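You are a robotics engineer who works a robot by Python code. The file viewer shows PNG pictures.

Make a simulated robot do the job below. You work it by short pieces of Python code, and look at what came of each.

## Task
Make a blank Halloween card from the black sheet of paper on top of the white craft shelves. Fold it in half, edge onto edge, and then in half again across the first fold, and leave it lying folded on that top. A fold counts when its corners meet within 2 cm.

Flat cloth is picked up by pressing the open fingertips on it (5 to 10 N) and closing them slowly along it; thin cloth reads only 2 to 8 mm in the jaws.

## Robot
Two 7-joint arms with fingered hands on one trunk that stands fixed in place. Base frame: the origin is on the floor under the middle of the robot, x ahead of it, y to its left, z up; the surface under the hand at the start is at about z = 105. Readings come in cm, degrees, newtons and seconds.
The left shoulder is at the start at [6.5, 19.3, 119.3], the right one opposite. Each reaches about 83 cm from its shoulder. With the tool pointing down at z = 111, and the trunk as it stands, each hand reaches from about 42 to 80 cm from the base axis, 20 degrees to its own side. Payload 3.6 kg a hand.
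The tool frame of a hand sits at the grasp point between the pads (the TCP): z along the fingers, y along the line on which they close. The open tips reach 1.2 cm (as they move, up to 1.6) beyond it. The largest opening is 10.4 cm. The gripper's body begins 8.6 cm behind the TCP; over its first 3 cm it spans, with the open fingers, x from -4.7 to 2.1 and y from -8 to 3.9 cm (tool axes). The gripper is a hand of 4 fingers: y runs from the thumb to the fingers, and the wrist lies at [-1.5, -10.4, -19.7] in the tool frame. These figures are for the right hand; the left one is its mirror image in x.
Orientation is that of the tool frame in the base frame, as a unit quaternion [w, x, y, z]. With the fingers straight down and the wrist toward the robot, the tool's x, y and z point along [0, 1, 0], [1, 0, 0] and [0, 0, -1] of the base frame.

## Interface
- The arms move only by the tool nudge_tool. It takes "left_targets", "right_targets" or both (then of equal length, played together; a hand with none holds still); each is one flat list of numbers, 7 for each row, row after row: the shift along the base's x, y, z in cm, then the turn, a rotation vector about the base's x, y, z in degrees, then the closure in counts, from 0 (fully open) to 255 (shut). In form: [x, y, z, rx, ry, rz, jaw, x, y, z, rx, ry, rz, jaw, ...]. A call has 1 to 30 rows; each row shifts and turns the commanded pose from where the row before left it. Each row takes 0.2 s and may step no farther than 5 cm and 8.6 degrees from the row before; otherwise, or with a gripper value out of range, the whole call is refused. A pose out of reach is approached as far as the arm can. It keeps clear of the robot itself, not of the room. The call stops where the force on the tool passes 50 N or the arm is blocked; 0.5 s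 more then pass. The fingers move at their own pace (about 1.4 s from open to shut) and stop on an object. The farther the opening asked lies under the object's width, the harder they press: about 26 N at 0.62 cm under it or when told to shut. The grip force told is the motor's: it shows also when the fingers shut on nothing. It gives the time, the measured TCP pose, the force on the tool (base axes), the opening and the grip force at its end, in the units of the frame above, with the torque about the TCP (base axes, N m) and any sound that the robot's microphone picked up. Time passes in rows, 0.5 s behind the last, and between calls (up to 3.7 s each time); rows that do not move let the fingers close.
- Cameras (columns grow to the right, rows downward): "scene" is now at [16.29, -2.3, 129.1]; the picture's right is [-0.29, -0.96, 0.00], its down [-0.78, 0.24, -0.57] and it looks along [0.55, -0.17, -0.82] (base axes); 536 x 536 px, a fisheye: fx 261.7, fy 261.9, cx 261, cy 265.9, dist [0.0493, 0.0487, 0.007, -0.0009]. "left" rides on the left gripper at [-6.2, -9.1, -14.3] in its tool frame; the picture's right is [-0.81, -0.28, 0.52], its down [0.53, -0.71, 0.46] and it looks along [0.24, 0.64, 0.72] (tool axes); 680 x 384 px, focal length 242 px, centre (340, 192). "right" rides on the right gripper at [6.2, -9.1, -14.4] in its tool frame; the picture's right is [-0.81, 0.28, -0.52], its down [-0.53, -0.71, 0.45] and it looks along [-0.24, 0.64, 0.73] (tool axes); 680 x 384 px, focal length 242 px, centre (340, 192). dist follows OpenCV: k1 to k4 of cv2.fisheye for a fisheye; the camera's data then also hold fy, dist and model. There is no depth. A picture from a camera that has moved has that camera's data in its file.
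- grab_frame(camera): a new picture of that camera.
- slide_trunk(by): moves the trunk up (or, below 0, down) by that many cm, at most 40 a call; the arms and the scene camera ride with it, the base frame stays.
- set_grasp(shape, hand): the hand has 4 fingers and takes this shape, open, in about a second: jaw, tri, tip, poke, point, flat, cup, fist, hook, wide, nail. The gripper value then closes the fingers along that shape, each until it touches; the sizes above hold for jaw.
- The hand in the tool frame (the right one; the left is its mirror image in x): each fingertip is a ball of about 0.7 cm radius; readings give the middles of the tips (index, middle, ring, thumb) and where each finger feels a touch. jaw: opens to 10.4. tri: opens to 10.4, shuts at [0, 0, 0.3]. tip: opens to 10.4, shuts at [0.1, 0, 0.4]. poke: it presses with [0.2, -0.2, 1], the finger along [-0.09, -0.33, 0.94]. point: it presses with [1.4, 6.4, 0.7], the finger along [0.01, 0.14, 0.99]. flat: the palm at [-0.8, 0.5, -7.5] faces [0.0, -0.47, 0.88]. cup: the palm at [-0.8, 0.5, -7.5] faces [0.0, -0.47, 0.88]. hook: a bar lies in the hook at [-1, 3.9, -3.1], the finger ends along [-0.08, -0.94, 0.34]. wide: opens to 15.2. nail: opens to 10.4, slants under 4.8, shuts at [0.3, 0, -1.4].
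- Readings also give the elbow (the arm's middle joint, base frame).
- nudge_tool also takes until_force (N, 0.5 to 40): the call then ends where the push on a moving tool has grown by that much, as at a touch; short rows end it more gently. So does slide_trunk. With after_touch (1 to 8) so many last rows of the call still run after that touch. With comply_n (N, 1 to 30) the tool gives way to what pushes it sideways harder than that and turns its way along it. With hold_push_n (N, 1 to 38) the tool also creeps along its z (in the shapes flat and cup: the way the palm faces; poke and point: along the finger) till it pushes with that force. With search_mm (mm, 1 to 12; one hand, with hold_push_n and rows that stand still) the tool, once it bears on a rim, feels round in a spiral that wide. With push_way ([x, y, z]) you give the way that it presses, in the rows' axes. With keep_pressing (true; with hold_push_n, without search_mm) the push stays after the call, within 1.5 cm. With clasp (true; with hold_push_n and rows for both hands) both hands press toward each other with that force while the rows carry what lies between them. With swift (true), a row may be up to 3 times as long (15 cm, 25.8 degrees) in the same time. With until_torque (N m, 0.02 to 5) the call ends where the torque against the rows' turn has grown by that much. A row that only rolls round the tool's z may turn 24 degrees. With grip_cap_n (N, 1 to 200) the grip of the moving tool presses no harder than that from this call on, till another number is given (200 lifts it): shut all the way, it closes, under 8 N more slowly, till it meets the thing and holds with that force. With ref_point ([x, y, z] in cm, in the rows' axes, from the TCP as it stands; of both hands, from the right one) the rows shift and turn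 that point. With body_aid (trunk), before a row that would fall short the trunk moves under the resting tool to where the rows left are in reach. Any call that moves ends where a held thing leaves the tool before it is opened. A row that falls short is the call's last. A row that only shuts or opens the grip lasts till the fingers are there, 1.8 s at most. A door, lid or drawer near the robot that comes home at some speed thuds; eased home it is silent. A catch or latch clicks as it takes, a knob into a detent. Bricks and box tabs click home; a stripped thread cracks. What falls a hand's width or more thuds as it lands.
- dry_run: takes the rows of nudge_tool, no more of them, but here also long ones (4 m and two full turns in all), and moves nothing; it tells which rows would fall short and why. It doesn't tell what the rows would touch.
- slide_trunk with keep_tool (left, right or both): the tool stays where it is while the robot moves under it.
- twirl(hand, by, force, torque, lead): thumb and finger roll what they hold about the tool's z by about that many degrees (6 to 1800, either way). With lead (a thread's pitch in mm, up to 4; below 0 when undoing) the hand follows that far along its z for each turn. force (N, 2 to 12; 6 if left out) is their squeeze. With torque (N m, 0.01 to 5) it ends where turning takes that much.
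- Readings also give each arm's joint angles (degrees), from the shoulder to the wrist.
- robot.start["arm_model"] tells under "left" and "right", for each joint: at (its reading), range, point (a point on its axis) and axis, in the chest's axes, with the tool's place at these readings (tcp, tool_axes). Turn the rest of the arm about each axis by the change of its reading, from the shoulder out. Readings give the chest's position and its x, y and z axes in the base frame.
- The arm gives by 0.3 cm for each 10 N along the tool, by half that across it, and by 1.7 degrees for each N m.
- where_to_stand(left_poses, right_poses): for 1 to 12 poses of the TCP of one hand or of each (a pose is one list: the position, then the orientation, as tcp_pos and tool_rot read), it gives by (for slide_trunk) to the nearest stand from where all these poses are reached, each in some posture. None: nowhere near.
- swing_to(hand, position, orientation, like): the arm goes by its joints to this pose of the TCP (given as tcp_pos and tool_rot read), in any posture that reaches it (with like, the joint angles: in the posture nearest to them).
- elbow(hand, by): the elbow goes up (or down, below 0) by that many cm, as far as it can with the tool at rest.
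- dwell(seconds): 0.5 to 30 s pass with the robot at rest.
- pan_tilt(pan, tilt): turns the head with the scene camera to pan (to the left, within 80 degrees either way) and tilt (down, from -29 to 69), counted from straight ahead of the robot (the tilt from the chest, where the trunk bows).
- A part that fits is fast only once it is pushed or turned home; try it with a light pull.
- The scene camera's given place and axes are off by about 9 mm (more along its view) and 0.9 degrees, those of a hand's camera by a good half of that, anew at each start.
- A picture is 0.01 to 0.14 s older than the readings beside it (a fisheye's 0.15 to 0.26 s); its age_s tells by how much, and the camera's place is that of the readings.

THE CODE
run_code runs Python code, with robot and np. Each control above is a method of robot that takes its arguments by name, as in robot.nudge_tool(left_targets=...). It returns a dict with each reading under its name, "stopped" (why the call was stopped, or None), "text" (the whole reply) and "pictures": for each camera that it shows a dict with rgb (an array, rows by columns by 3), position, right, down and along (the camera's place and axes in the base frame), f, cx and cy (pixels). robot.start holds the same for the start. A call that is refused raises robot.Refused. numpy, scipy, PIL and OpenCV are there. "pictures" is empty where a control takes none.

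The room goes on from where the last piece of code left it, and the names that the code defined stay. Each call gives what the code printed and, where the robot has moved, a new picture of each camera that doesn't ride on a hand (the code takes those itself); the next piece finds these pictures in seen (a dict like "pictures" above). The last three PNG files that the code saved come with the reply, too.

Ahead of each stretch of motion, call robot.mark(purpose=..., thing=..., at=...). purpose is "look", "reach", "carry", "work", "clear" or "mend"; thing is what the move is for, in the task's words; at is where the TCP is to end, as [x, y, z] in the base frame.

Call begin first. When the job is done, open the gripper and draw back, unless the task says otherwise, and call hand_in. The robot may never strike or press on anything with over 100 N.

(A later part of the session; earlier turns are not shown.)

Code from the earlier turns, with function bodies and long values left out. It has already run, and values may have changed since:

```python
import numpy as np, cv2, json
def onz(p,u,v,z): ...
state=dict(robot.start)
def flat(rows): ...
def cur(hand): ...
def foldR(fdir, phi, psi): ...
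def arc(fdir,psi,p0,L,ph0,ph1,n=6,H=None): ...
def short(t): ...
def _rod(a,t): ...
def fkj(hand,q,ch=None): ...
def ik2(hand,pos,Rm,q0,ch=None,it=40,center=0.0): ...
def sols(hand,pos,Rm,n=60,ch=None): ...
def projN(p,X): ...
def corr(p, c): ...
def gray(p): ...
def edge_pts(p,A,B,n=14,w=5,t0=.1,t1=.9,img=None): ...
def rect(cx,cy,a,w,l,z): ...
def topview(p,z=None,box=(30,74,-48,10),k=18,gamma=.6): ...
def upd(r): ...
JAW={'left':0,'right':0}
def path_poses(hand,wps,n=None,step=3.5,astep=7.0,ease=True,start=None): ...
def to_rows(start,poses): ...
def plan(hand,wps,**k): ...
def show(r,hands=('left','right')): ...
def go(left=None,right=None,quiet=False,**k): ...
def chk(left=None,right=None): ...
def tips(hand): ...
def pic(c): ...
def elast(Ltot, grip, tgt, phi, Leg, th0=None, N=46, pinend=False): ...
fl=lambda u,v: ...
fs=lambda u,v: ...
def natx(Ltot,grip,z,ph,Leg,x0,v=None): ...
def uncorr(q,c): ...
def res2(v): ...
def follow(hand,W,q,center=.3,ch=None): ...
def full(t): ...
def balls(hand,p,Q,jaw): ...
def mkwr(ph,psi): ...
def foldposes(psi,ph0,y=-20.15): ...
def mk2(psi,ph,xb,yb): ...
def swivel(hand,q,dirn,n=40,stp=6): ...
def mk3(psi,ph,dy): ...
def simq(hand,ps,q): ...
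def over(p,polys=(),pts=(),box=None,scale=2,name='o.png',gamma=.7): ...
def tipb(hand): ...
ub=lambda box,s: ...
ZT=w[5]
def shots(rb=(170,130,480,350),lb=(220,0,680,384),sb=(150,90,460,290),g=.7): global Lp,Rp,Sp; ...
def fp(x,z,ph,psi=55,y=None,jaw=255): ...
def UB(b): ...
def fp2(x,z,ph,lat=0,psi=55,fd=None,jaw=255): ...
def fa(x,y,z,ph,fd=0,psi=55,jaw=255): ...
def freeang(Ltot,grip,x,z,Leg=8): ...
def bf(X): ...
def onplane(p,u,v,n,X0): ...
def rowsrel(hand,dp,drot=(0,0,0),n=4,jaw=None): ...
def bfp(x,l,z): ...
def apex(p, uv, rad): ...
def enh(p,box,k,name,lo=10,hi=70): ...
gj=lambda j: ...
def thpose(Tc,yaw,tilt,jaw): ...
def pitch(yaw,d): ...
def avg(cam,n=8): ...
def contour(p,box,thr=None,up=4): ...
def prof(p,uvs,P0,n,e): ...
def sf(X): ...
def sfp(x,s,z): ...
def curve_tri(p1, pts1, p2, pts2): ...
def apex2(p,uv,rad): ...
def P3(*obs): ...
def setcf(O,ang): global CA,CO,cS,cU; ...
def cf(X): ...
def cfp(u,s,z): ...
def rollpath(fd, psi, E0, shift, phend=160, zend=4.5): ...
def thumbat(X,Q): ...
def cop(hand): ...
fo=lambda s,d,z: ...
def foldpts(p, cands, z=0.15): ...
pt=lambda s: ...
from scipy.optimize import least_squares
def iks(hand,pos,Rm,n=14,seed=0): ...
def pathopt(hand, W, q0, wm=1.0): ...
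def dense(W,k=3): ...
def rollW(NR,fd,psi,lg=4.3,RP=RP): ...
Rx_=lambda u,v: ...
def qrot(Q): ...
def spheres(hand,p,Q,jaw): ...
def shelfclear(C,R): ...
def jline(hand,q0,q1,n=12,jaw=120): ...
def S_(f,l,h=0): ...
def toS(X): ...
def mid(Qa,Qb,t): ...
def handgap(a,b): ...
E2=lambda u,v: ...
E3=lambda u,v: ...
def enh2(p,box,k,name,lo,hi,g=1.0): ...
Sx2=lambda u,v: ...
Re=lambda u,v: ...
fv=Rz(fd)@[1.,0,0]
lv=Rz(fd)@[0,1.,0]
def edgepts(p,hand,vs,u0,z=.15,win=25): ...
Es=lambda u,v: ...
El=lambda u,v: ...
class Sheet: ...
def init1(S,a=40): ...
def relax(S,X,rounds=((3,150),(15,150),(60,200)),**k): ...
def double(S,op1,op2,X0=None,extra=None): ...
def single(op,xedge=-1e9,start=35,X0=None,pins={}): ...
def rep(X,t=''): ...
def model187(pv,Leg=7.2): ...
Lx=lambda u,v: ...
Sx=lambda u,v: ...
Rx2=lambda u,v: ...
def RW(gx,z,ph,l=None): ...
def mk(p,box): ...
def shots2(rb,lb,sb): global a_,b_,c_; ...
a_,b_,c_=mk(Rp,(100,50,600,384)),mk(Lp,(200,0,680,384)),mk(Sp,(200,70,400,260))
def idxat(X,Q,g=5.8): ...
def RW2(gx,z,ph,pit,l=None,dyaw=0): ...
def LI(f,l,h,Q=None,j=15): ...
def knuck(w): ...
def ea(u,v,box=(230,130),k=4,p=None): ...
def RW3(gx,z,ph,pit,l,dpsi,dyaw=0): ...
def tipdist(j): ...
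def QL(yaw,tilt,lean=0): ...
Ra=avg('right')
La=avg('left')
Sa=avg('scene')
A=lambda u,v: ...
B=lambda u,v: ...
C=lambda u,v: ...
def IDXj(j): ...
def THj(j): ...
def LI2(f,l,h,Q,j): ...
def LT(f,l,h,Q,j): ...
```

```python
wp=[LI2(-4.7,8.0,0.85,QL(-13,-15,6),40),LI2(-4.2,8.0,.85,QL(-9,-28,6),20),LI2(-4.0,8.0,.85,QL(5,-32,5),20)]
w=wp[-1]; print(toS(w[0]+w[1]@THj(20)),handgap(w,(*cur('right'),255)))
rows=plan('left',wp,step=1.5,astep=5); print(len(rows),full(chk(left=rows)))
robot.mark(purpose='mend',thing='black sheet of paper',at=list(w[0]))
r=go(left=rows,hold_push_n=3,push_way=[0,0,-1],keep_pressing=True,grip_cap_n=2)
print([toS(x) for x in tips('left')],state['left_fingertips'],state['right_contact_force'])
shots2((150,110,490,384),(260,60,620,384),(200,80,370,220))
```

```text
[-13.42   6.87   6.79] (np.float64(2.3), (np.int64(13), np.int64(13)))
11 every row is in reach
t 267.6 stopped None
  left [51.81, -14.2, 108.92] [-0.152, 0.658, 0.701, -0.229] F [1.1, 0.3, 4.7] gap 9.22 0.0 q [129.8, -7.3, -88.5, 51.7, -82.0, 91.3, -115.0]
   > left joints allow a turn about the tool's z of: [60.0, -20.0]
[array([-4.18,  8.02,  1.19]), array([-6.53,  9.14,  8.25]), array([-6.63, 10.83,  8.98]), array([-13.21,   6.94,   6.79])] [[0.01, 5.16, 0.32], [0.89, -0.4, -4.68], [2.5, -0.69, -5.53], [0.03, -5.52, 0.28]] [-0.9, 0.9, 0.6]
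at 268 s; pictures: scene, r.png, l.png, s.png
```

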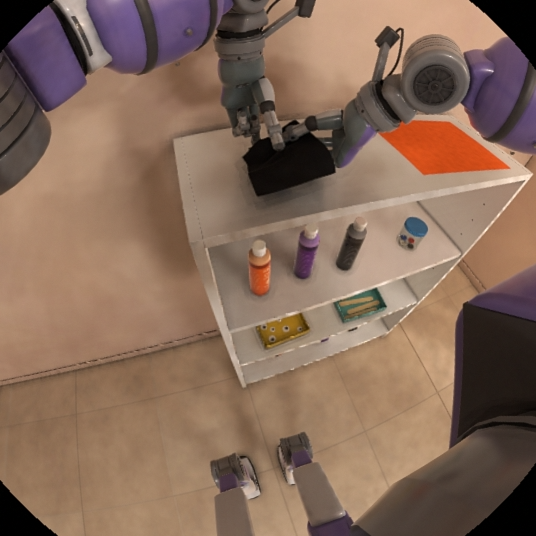

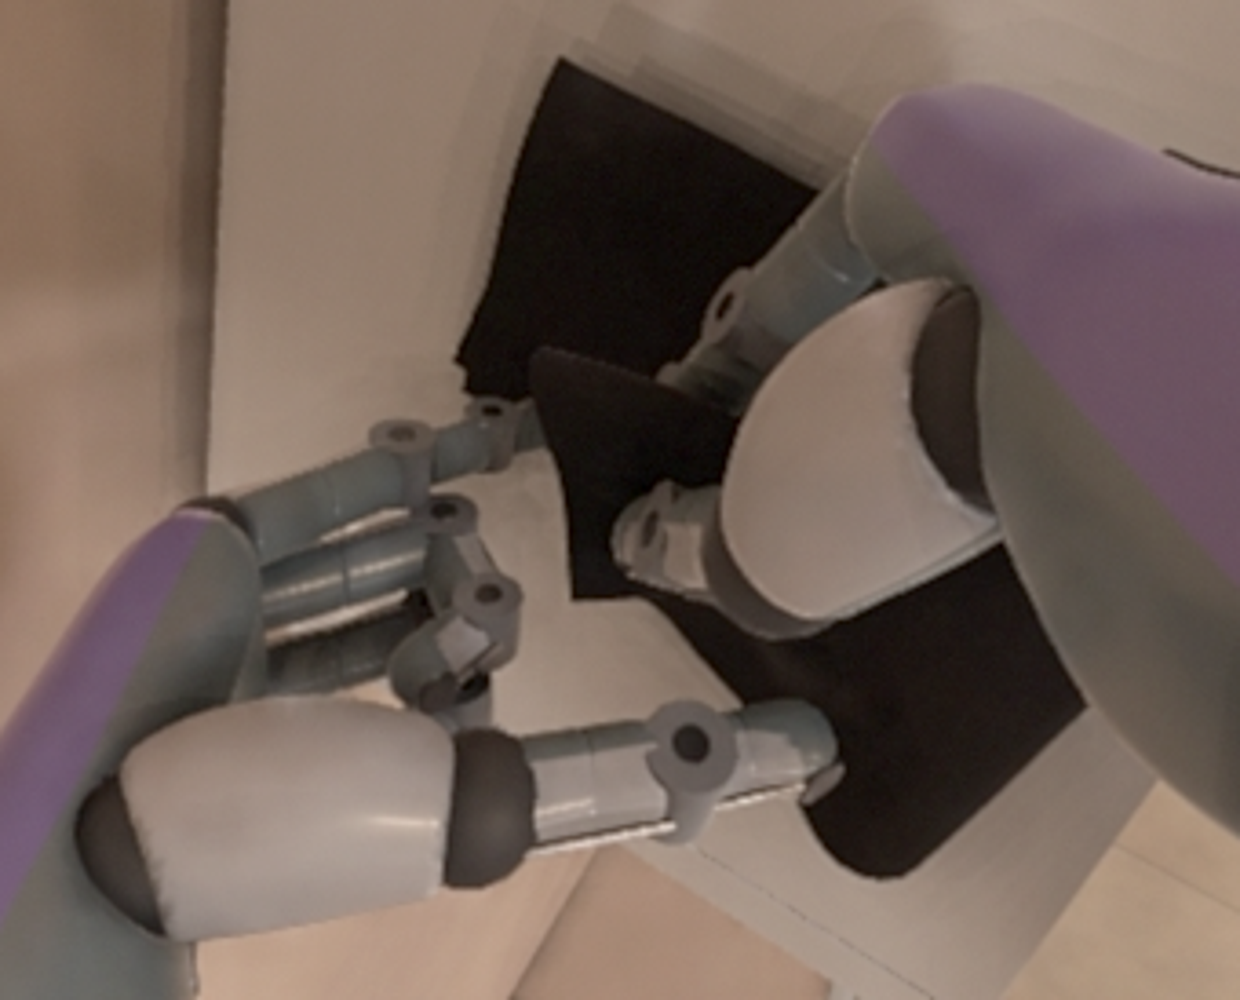

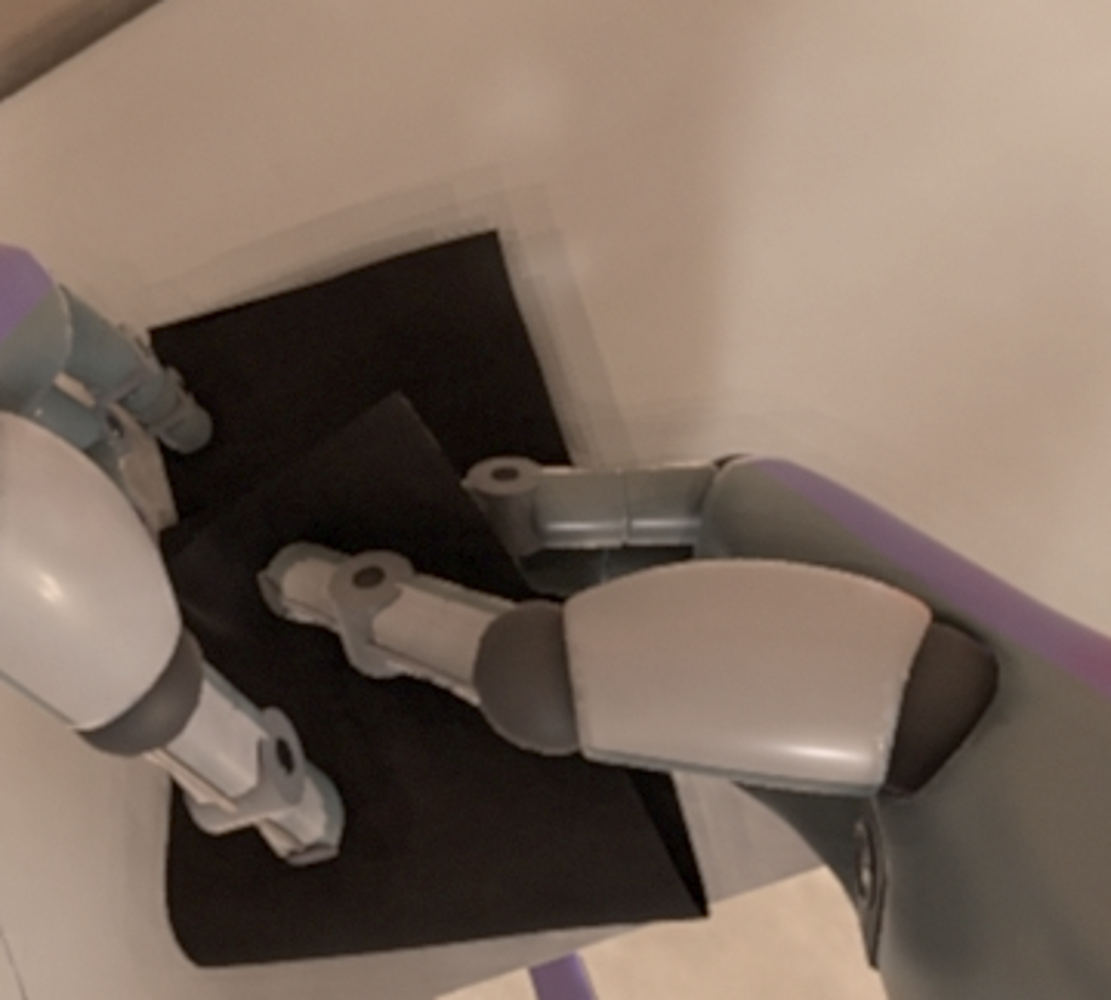

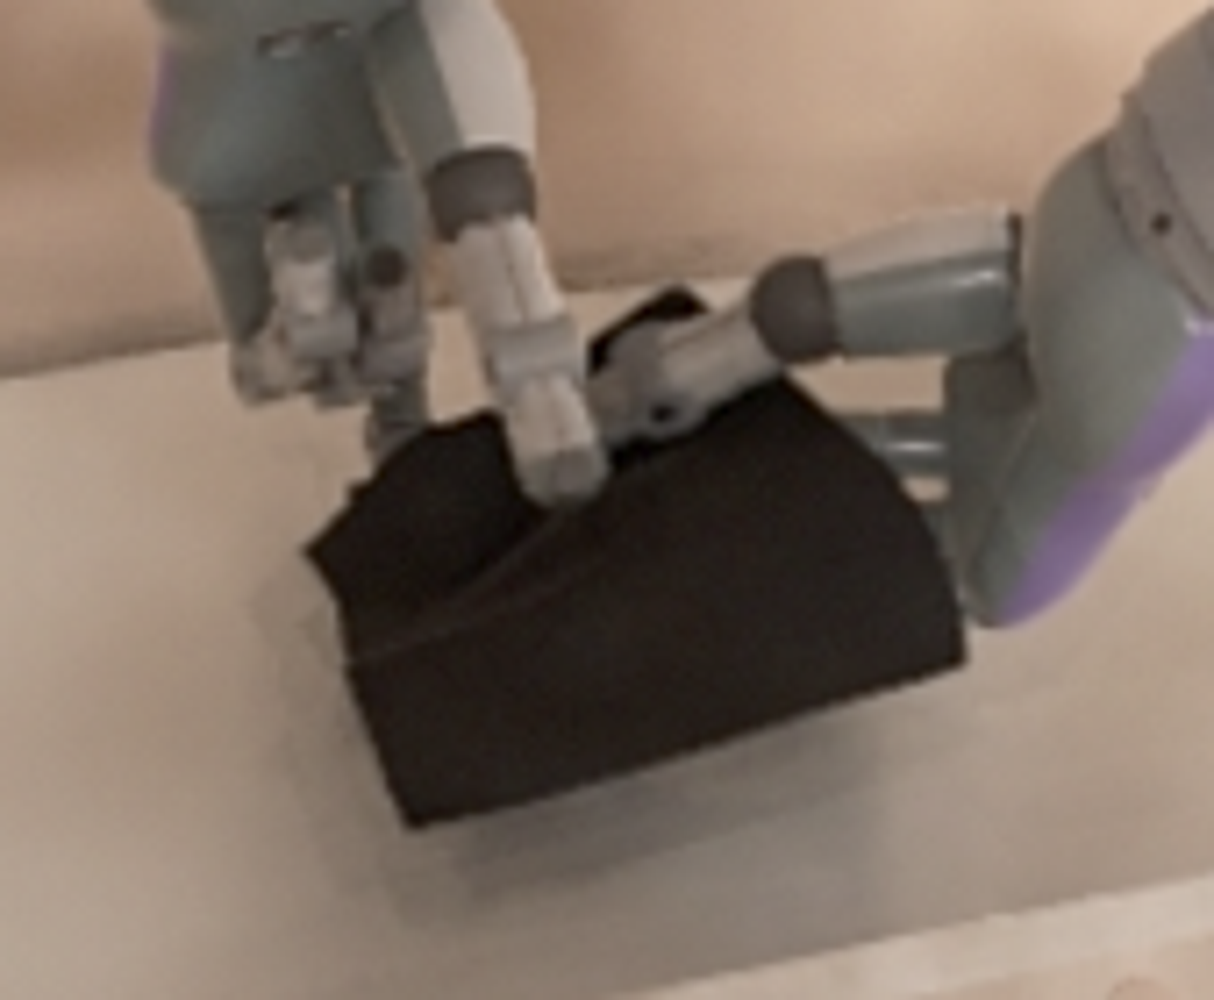

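```python
for nm,obs in [('flap NL',[a_(541,346),b_(400,391),c_(679,286)]),('NR',[a_(561,57),b_(497,231)]),('FL',[a_(572,600),c_(305,550)]),('loopR',[a_(1088,706),b_(708,916)]),('loopR2',[b_(708,916),c_(968,660)])]:
    X,e=P3(*obs); print(nm,toS(X),e)
for uv in [(458,360),(465,390),(490,280),(550,450),(640,598),(740,705),(800,810),(880,878)]: print(uv,[toS(onz(*a_(*uv),ZT+h)) for h in (0.3,1.5,3,4.5)])
for uv in [(150,330),(178,520),(170,800),(170,910),(205,967),(575,465)]: print(uv,[toS(onz(*b_(*uv),ZT+h)) for h in (0.3,1.5,3,4.5)])
for uv in [(350,490),(345,662),(410,828)]: print(uv,[toS(onz(*c_(*uv),ZT+h)) for h in (0.3,1.5,3,4.5)])
Ra=avg('right'); La=avg('left'); Sa=avg('scene')
enh2(Ra,(250,115,480,360),4,'r.png',5,80,.8); enh2(La,(290,120,530,384),4,'l.png',5,80,.8); enh2(Sa,(225,105,350,215),9,'s.png',5,80,.8)
```

```text
flap NL [-6.19  2.02  7.04] [0.02, 0.09, 0.08]
NR [-3.06 -1.74  3.27] [0.11, 0.11]
FL [-7.4  11.22  2.33] [0.39, 0.39]
loopR [-15.4    0.78   9.53] [0.22, 0.22]
loopR2 [-18.18   0.13   4.61] [0.07, 0.07]
(458, 360) [array([-0.78,  8.39,  0.3 ]), array([-1.47,  7.47,  1.5 ]), array([-2.34,  6.32,  3.  ]), array([-3.2 ,  5.16,  4.5 ])]
(465, 390) [array([-1.26,  9.19,  0.3 ]), array([-1.92,  8.22,  1.5 ]), array([-2.74,  7.  ,  3.  ]), array([-3.57,  5.79,  4.5 ])]
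(490, 280) [array([-1.09,  5.51,  0.3 ]), array([-1.76,  4.77,  1.5 ]), array([-2.6 ,  3.85,  3.  ]), array([-3.44,  2.92,  4.5 ])]
(550, 450) [array([-4.36,  9.45,  0.3 ]), array([-4.83,  8.46,  1.5 ]), array([-5.41,  7.22,  3.  ]), array([-5.99,  5.99,  4.5 ])]
(640, 598) [array([-8.45, 12.33,  0.3 ]), array([-8.65, 11.16,  1.5 ]), array([-8.91,  9.7 ,  3.  ]), array([-9.17,  8.24,  4.5 ])]
(740, 705) [array([-12.32,  13.71,   0.3 ]), array([-12.28,  12.45,   1.5 ]), array([-12.24,  10.88,   3.  ]), array([-12.19,   9.31,   4.5 ])]
(800, 810) [array([-15.18,  15.87,   0.3 ]), array([-14.97,  14.48,   1.5 ]), array([-14.7 ,  12.74,   3.  ]), array([-14.43,  11.  ,   4.5 ])]
(880, 878) [array([-17.94,  16.35,   0.3 ]), array([-17.55,  14.92,   1.5 ]), array([-17.06,  13.15,   3.  ]), array([-16.58,  11.37,   4.5 ])]
(150, 330) [array([-1.03,  8.18,  0.3 ]), array([-1.39,  7.85,  1.5 ]), array([-1.85,  7.43,  3.  ]), array([-2.3,  7. ,  4.5])]
(178, 520) [array([-6.79,  9.38,  0.3 ]), array([-6.84,  8.97,  1.5 ]), array([-6.89,  8.47,  3.  ]), array([-6.95,  7.96,  4.5 ])]
(170, 800) [array([-14.36,  12.48,   0.3 ]), array([-13.99,  11.9 ,   1.5 ]), array([-13.52,  11.18,   3.  ]), array([-13.05,  10.46,   4.5 ])]
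(170, 910) [array([-17.27,  13.56,   0.3 ]), array([-16.73,  12.93,   1.5 ]), array([-16.06,  12.13,   3.  ]), array([-15.39,  11.34,   4.5 ])]
(205, 967) [array([-18.99,  13.08,   0.3 ]), array([-18.35,  12.47,   1.5 ]), array([-17.57,  11.71,   3.  ]), array([-16.78,  10.95,   4.5 ])]
(575, 465) [array([-9.22, -1.68,  0.3 ]), array([-9.13, -1.47,  1.5 ]), array([-9.02, -1.21,  3.  ]), array([-8.91, -0.94,  4.5 ])]
(350, 490) [array([-1.97,  8.98,  0.3 ]), array([-4.11,  9.34,  1.5 ]), array([-6.78,  9.8 ,  3.  ]), array([-9.45, 10.25,  4.5 ])]
(345, 662) [array([-9.71, 10.57,  0.3 ]), array([-11.47,  10.85,   1.5 ]), array([-13.66,  11.21,   3.  ]), array([-15.85,  11.56,   4.5 ])]
(410, 828) [array([-15.87,  10.41,   0.3 ]), array([-17.31,  10.7 ,   1.5 ]), array([-19.12,  11.06,   3.  ]), array([-20.92,  11.43,   4.5 ])]
at 268 s; pictures: r.png, l.png, s.png
```

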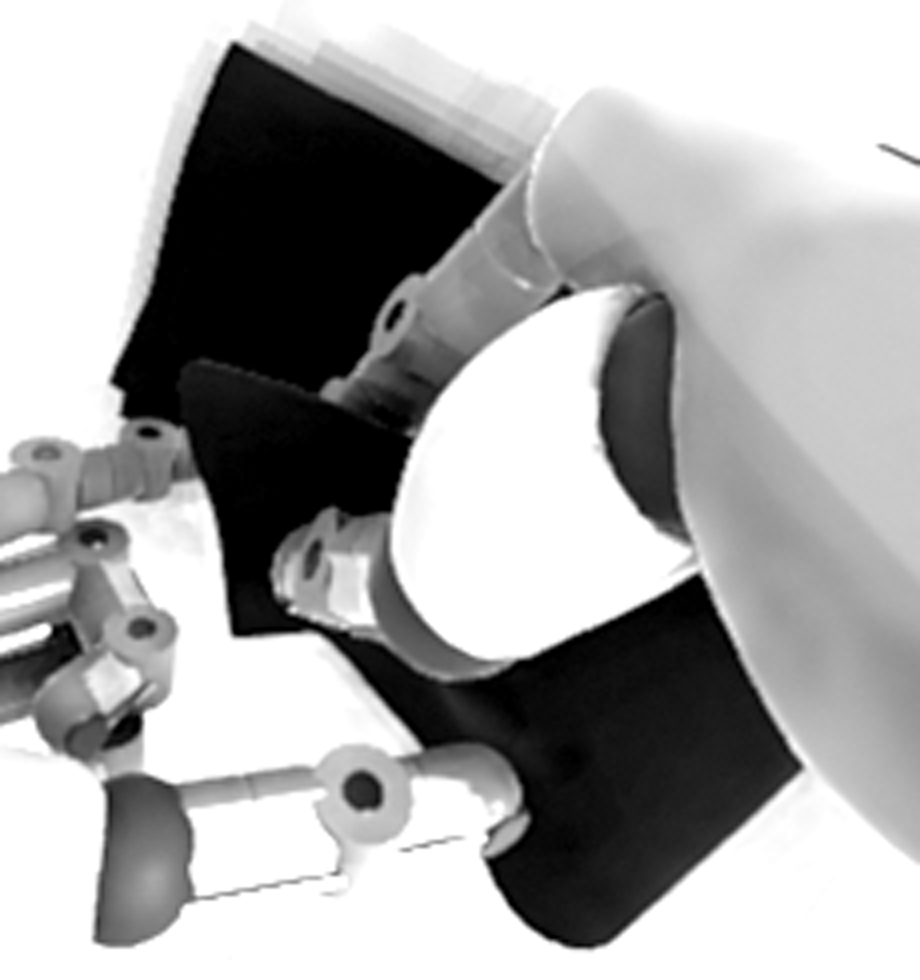

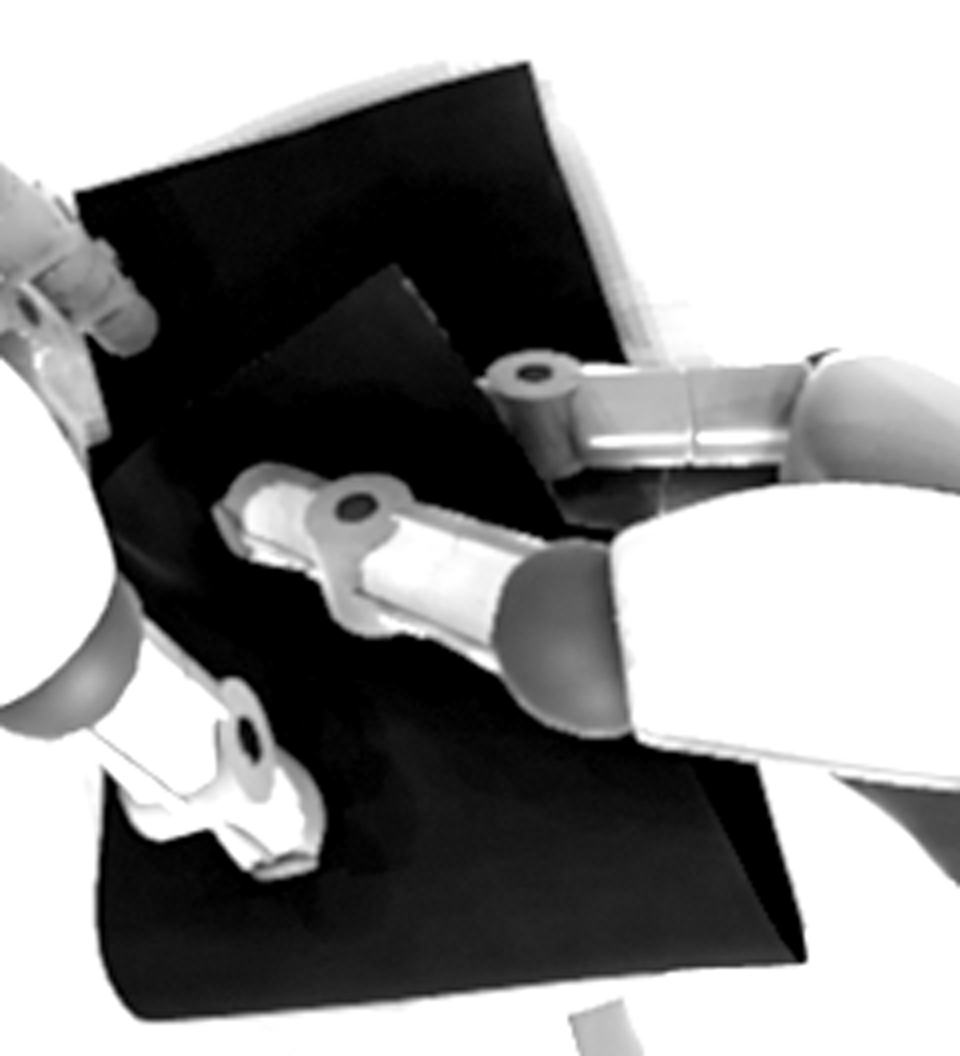

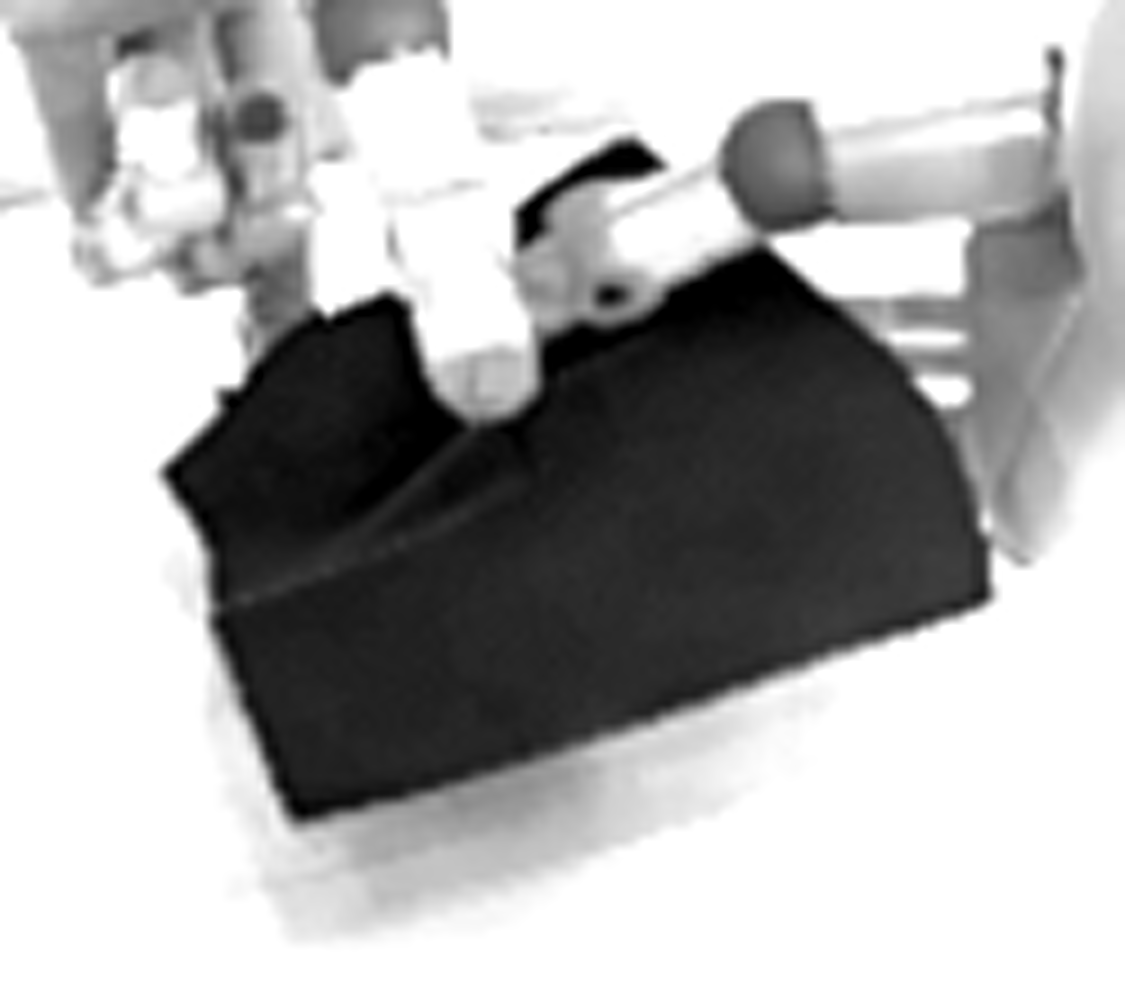

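```python
pl,Ql=cur('left'); ft=np.array(state['left_fingertips']); I=ft[0]; T=ft[3]
def byIT(Xi,Xt,lean,I=None,T=None):
    I=ft[0] if I is None else I; T=ft[3] if T is None else T
    def res(x):
        Q=QL(x[0],x[1],lean); d=Q@(T-I); t=Xt-Xi; return d/np.linalg.norm(d)-t/np.linalg.norm(t)
    x=least_squares(res,[0,-10]).x; Q=QL(x[0],x[1],lean); return (Xi-Q@I,Q,JAW['left']),x
w1,x1=byIT(S_(-4.1,9.4,1.12),S_(-13.2,6.9,6.0),5)
w2,x2=byIT(S_(-3.8,9.9,1.05),S_(-13.6,6.9,4.0),5)
for w,x in((w1,x1),(w2,x2)): print(x.round(1),toS(w[0]+w[1]@T),handgap(w,(*cur('right'),255)))
rows=plan('left',[w1,w2],step=1.0,astep=3.5); print(len(rows),full(chk(left=rows)))
```

```text
[ 13.1 -27.3] [-13.25   6.89   6.03] (np.float64(2.3), (np.int64(13), np.int64(13)))
[ 13.6 -15.9] [-13.61   6.9    4.  ] (np.float64(1.6), (np.int64(12), np.int64(8)))
9 every row is in reach
at 268 s; pictures: scene
```

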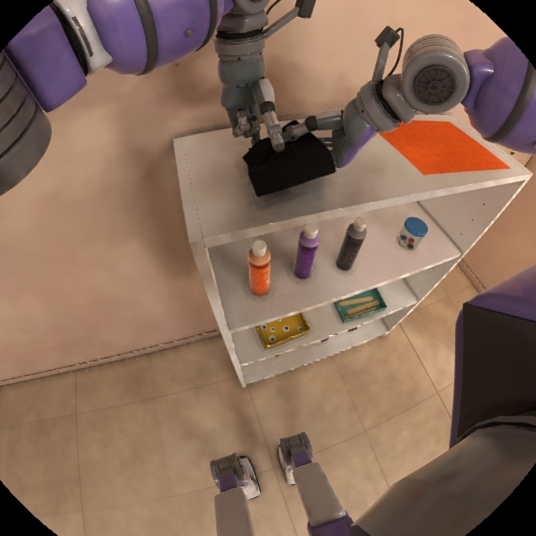

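```python
robot.mark(purpose='work',thing='black sheet of paper',at=list(w2[0]))
r=go(left=rows,hold_push_n=3,push_way=[0,0,-1],keep_pressing=True)
print([toS(x) for x in tips('left')],state['left_fingertips'],state['right_contact_force'])
shots2((150,110,490,384),(260,60,620,384),(200,80,370,220))
```

```text
t 270.1 stopped None
  left [51.68, -13.35, 107.69] [-0.056, 0.615, 0.775, -0.137] F [1.0, 1.1, 1.6] gap 9.53 0.0 q [133.5, -1.1, -94.0, 74.2, -92.7, 85.7, -89.9]
   > left joints allow a turn about the tool's z of: [70.0, -40.0]
[array([-4.01,  9.77,  0.99]), array([-8.11,  9.86,  7.43]), array([-8.69, 11.44,  8.2 ]), array([-13.94,   6.63,   4.24])] [[0.01, 5.14, 0.51], [0.89, -0.4, -4.68], [2.5, -0.69, -5.53], [-0.03, -5.77, 0.32]] [-0.7, -0.1, -1.0]
at 270 s; pictures: scene, r.png, l.png, s.png
```

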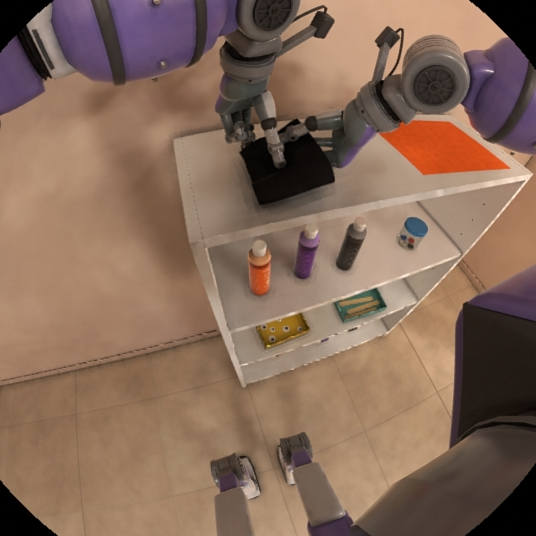

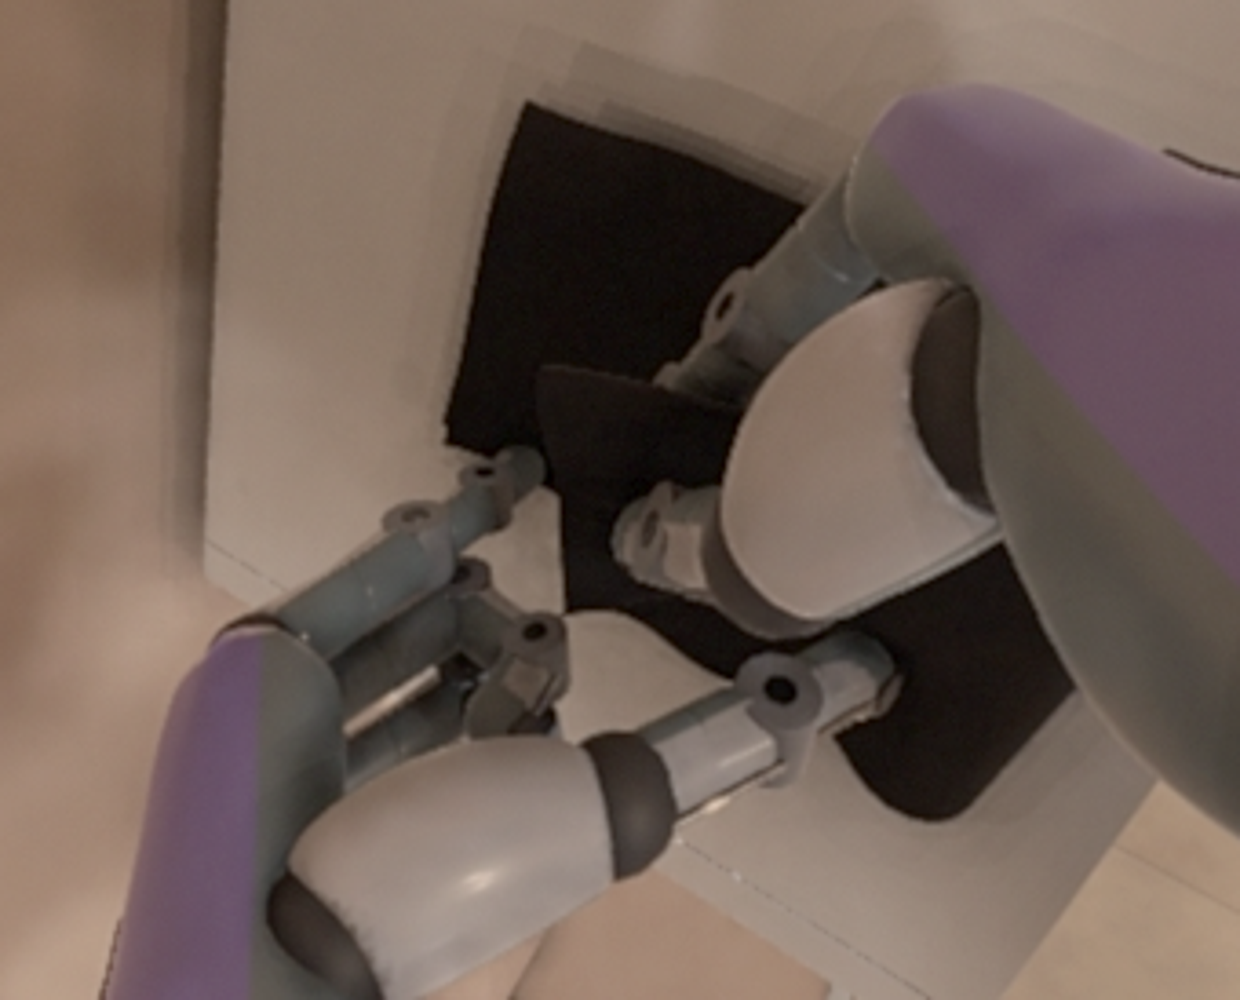

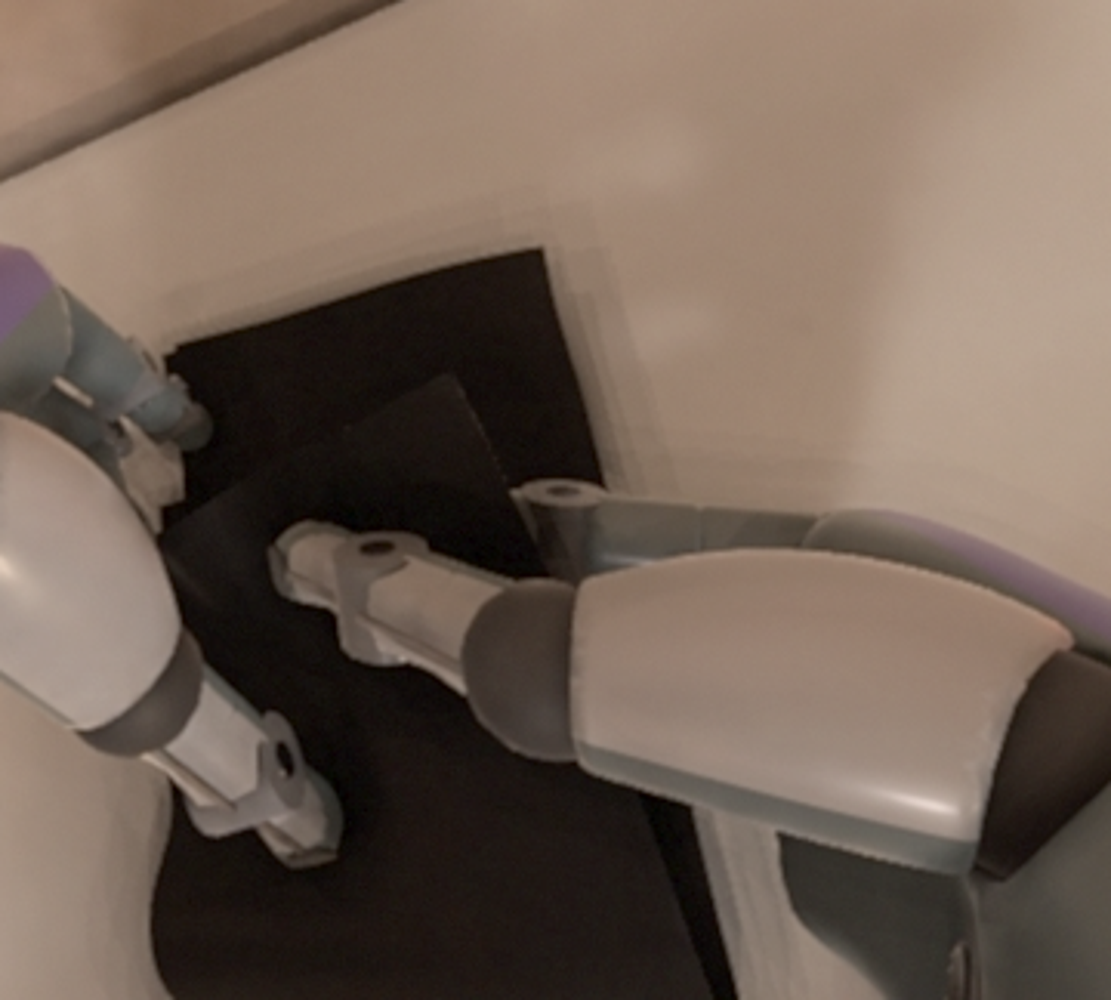

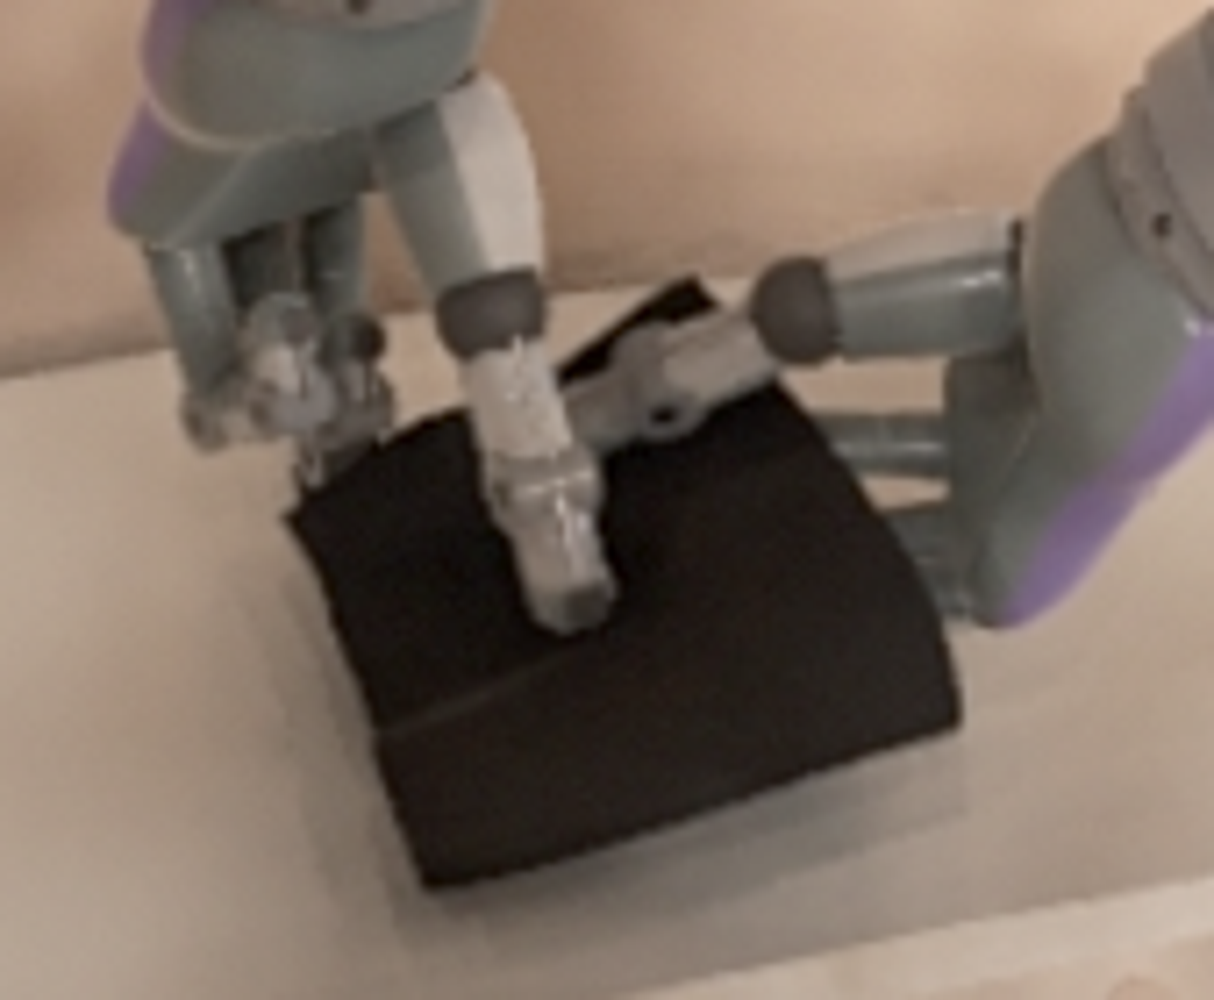

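```python
pr,Qr=cur('right'); z=Qr[:,2]; print((z@fv).round(2),(z@lv).round(2),z[2].round(2))
d=-z.copy(); d[2]=0; d/=np.linalg.norm(d); d=d*np.cos(np.radians(19))+np.array([0,0,np.sin(np.radians(19))])
rows=[[0,0,0.1,0,0,0,212],[*(d*0.2),0,0,0,212]]+rowsrel('right',d*8.3,n=7,jaw=212)
print(full(chk(right=rows)), knuck((pr+[0,0,.1],Qr,212)), handgap((*cur('left'),20),(pr+d*8.5,Qr,212)))
robot.mark(purpose='clear',thing='black sheet of paper',at=list(pr+d*8.5))
r=go(right=rows)
print([toS(x) for x in tips('left')],state['left_contact_force'])
shots2((150,110,490,384),(260,60,620,384),(200,80,370,220))
```

```text
0.4 0.87 -0.29
every row is in reach (np.float64(0.41), 9, array([-11.62,   2.33,   1.31])) (np.float64(6.8), (np.int64(19), np.int64(14)))
t 273.0 stopped None
  right [47.0, -24.21, 112.39] [-0.532, 0.803, -0.048, 0.265] F [0.6, -0.3, -0.6] gap 1.76 0.0 q [-11.8, 92.3, 53.1, 125.0, 100.9, -61.0, 143.5]
   > right joints allow a turn about the tool's z of: [90.0, -360.0]
[array([-3.44,  9.9 ,  0.9 ]), array([-8.08,  9.82,  7.28]), array([-8.66, 11.4 ,  8.04]), array([-13.33,   6.71,   4.02])] [-0.5, -0.9, 2.4]
at 273 s; pictures: scene, r.png, l.png, s.png
```

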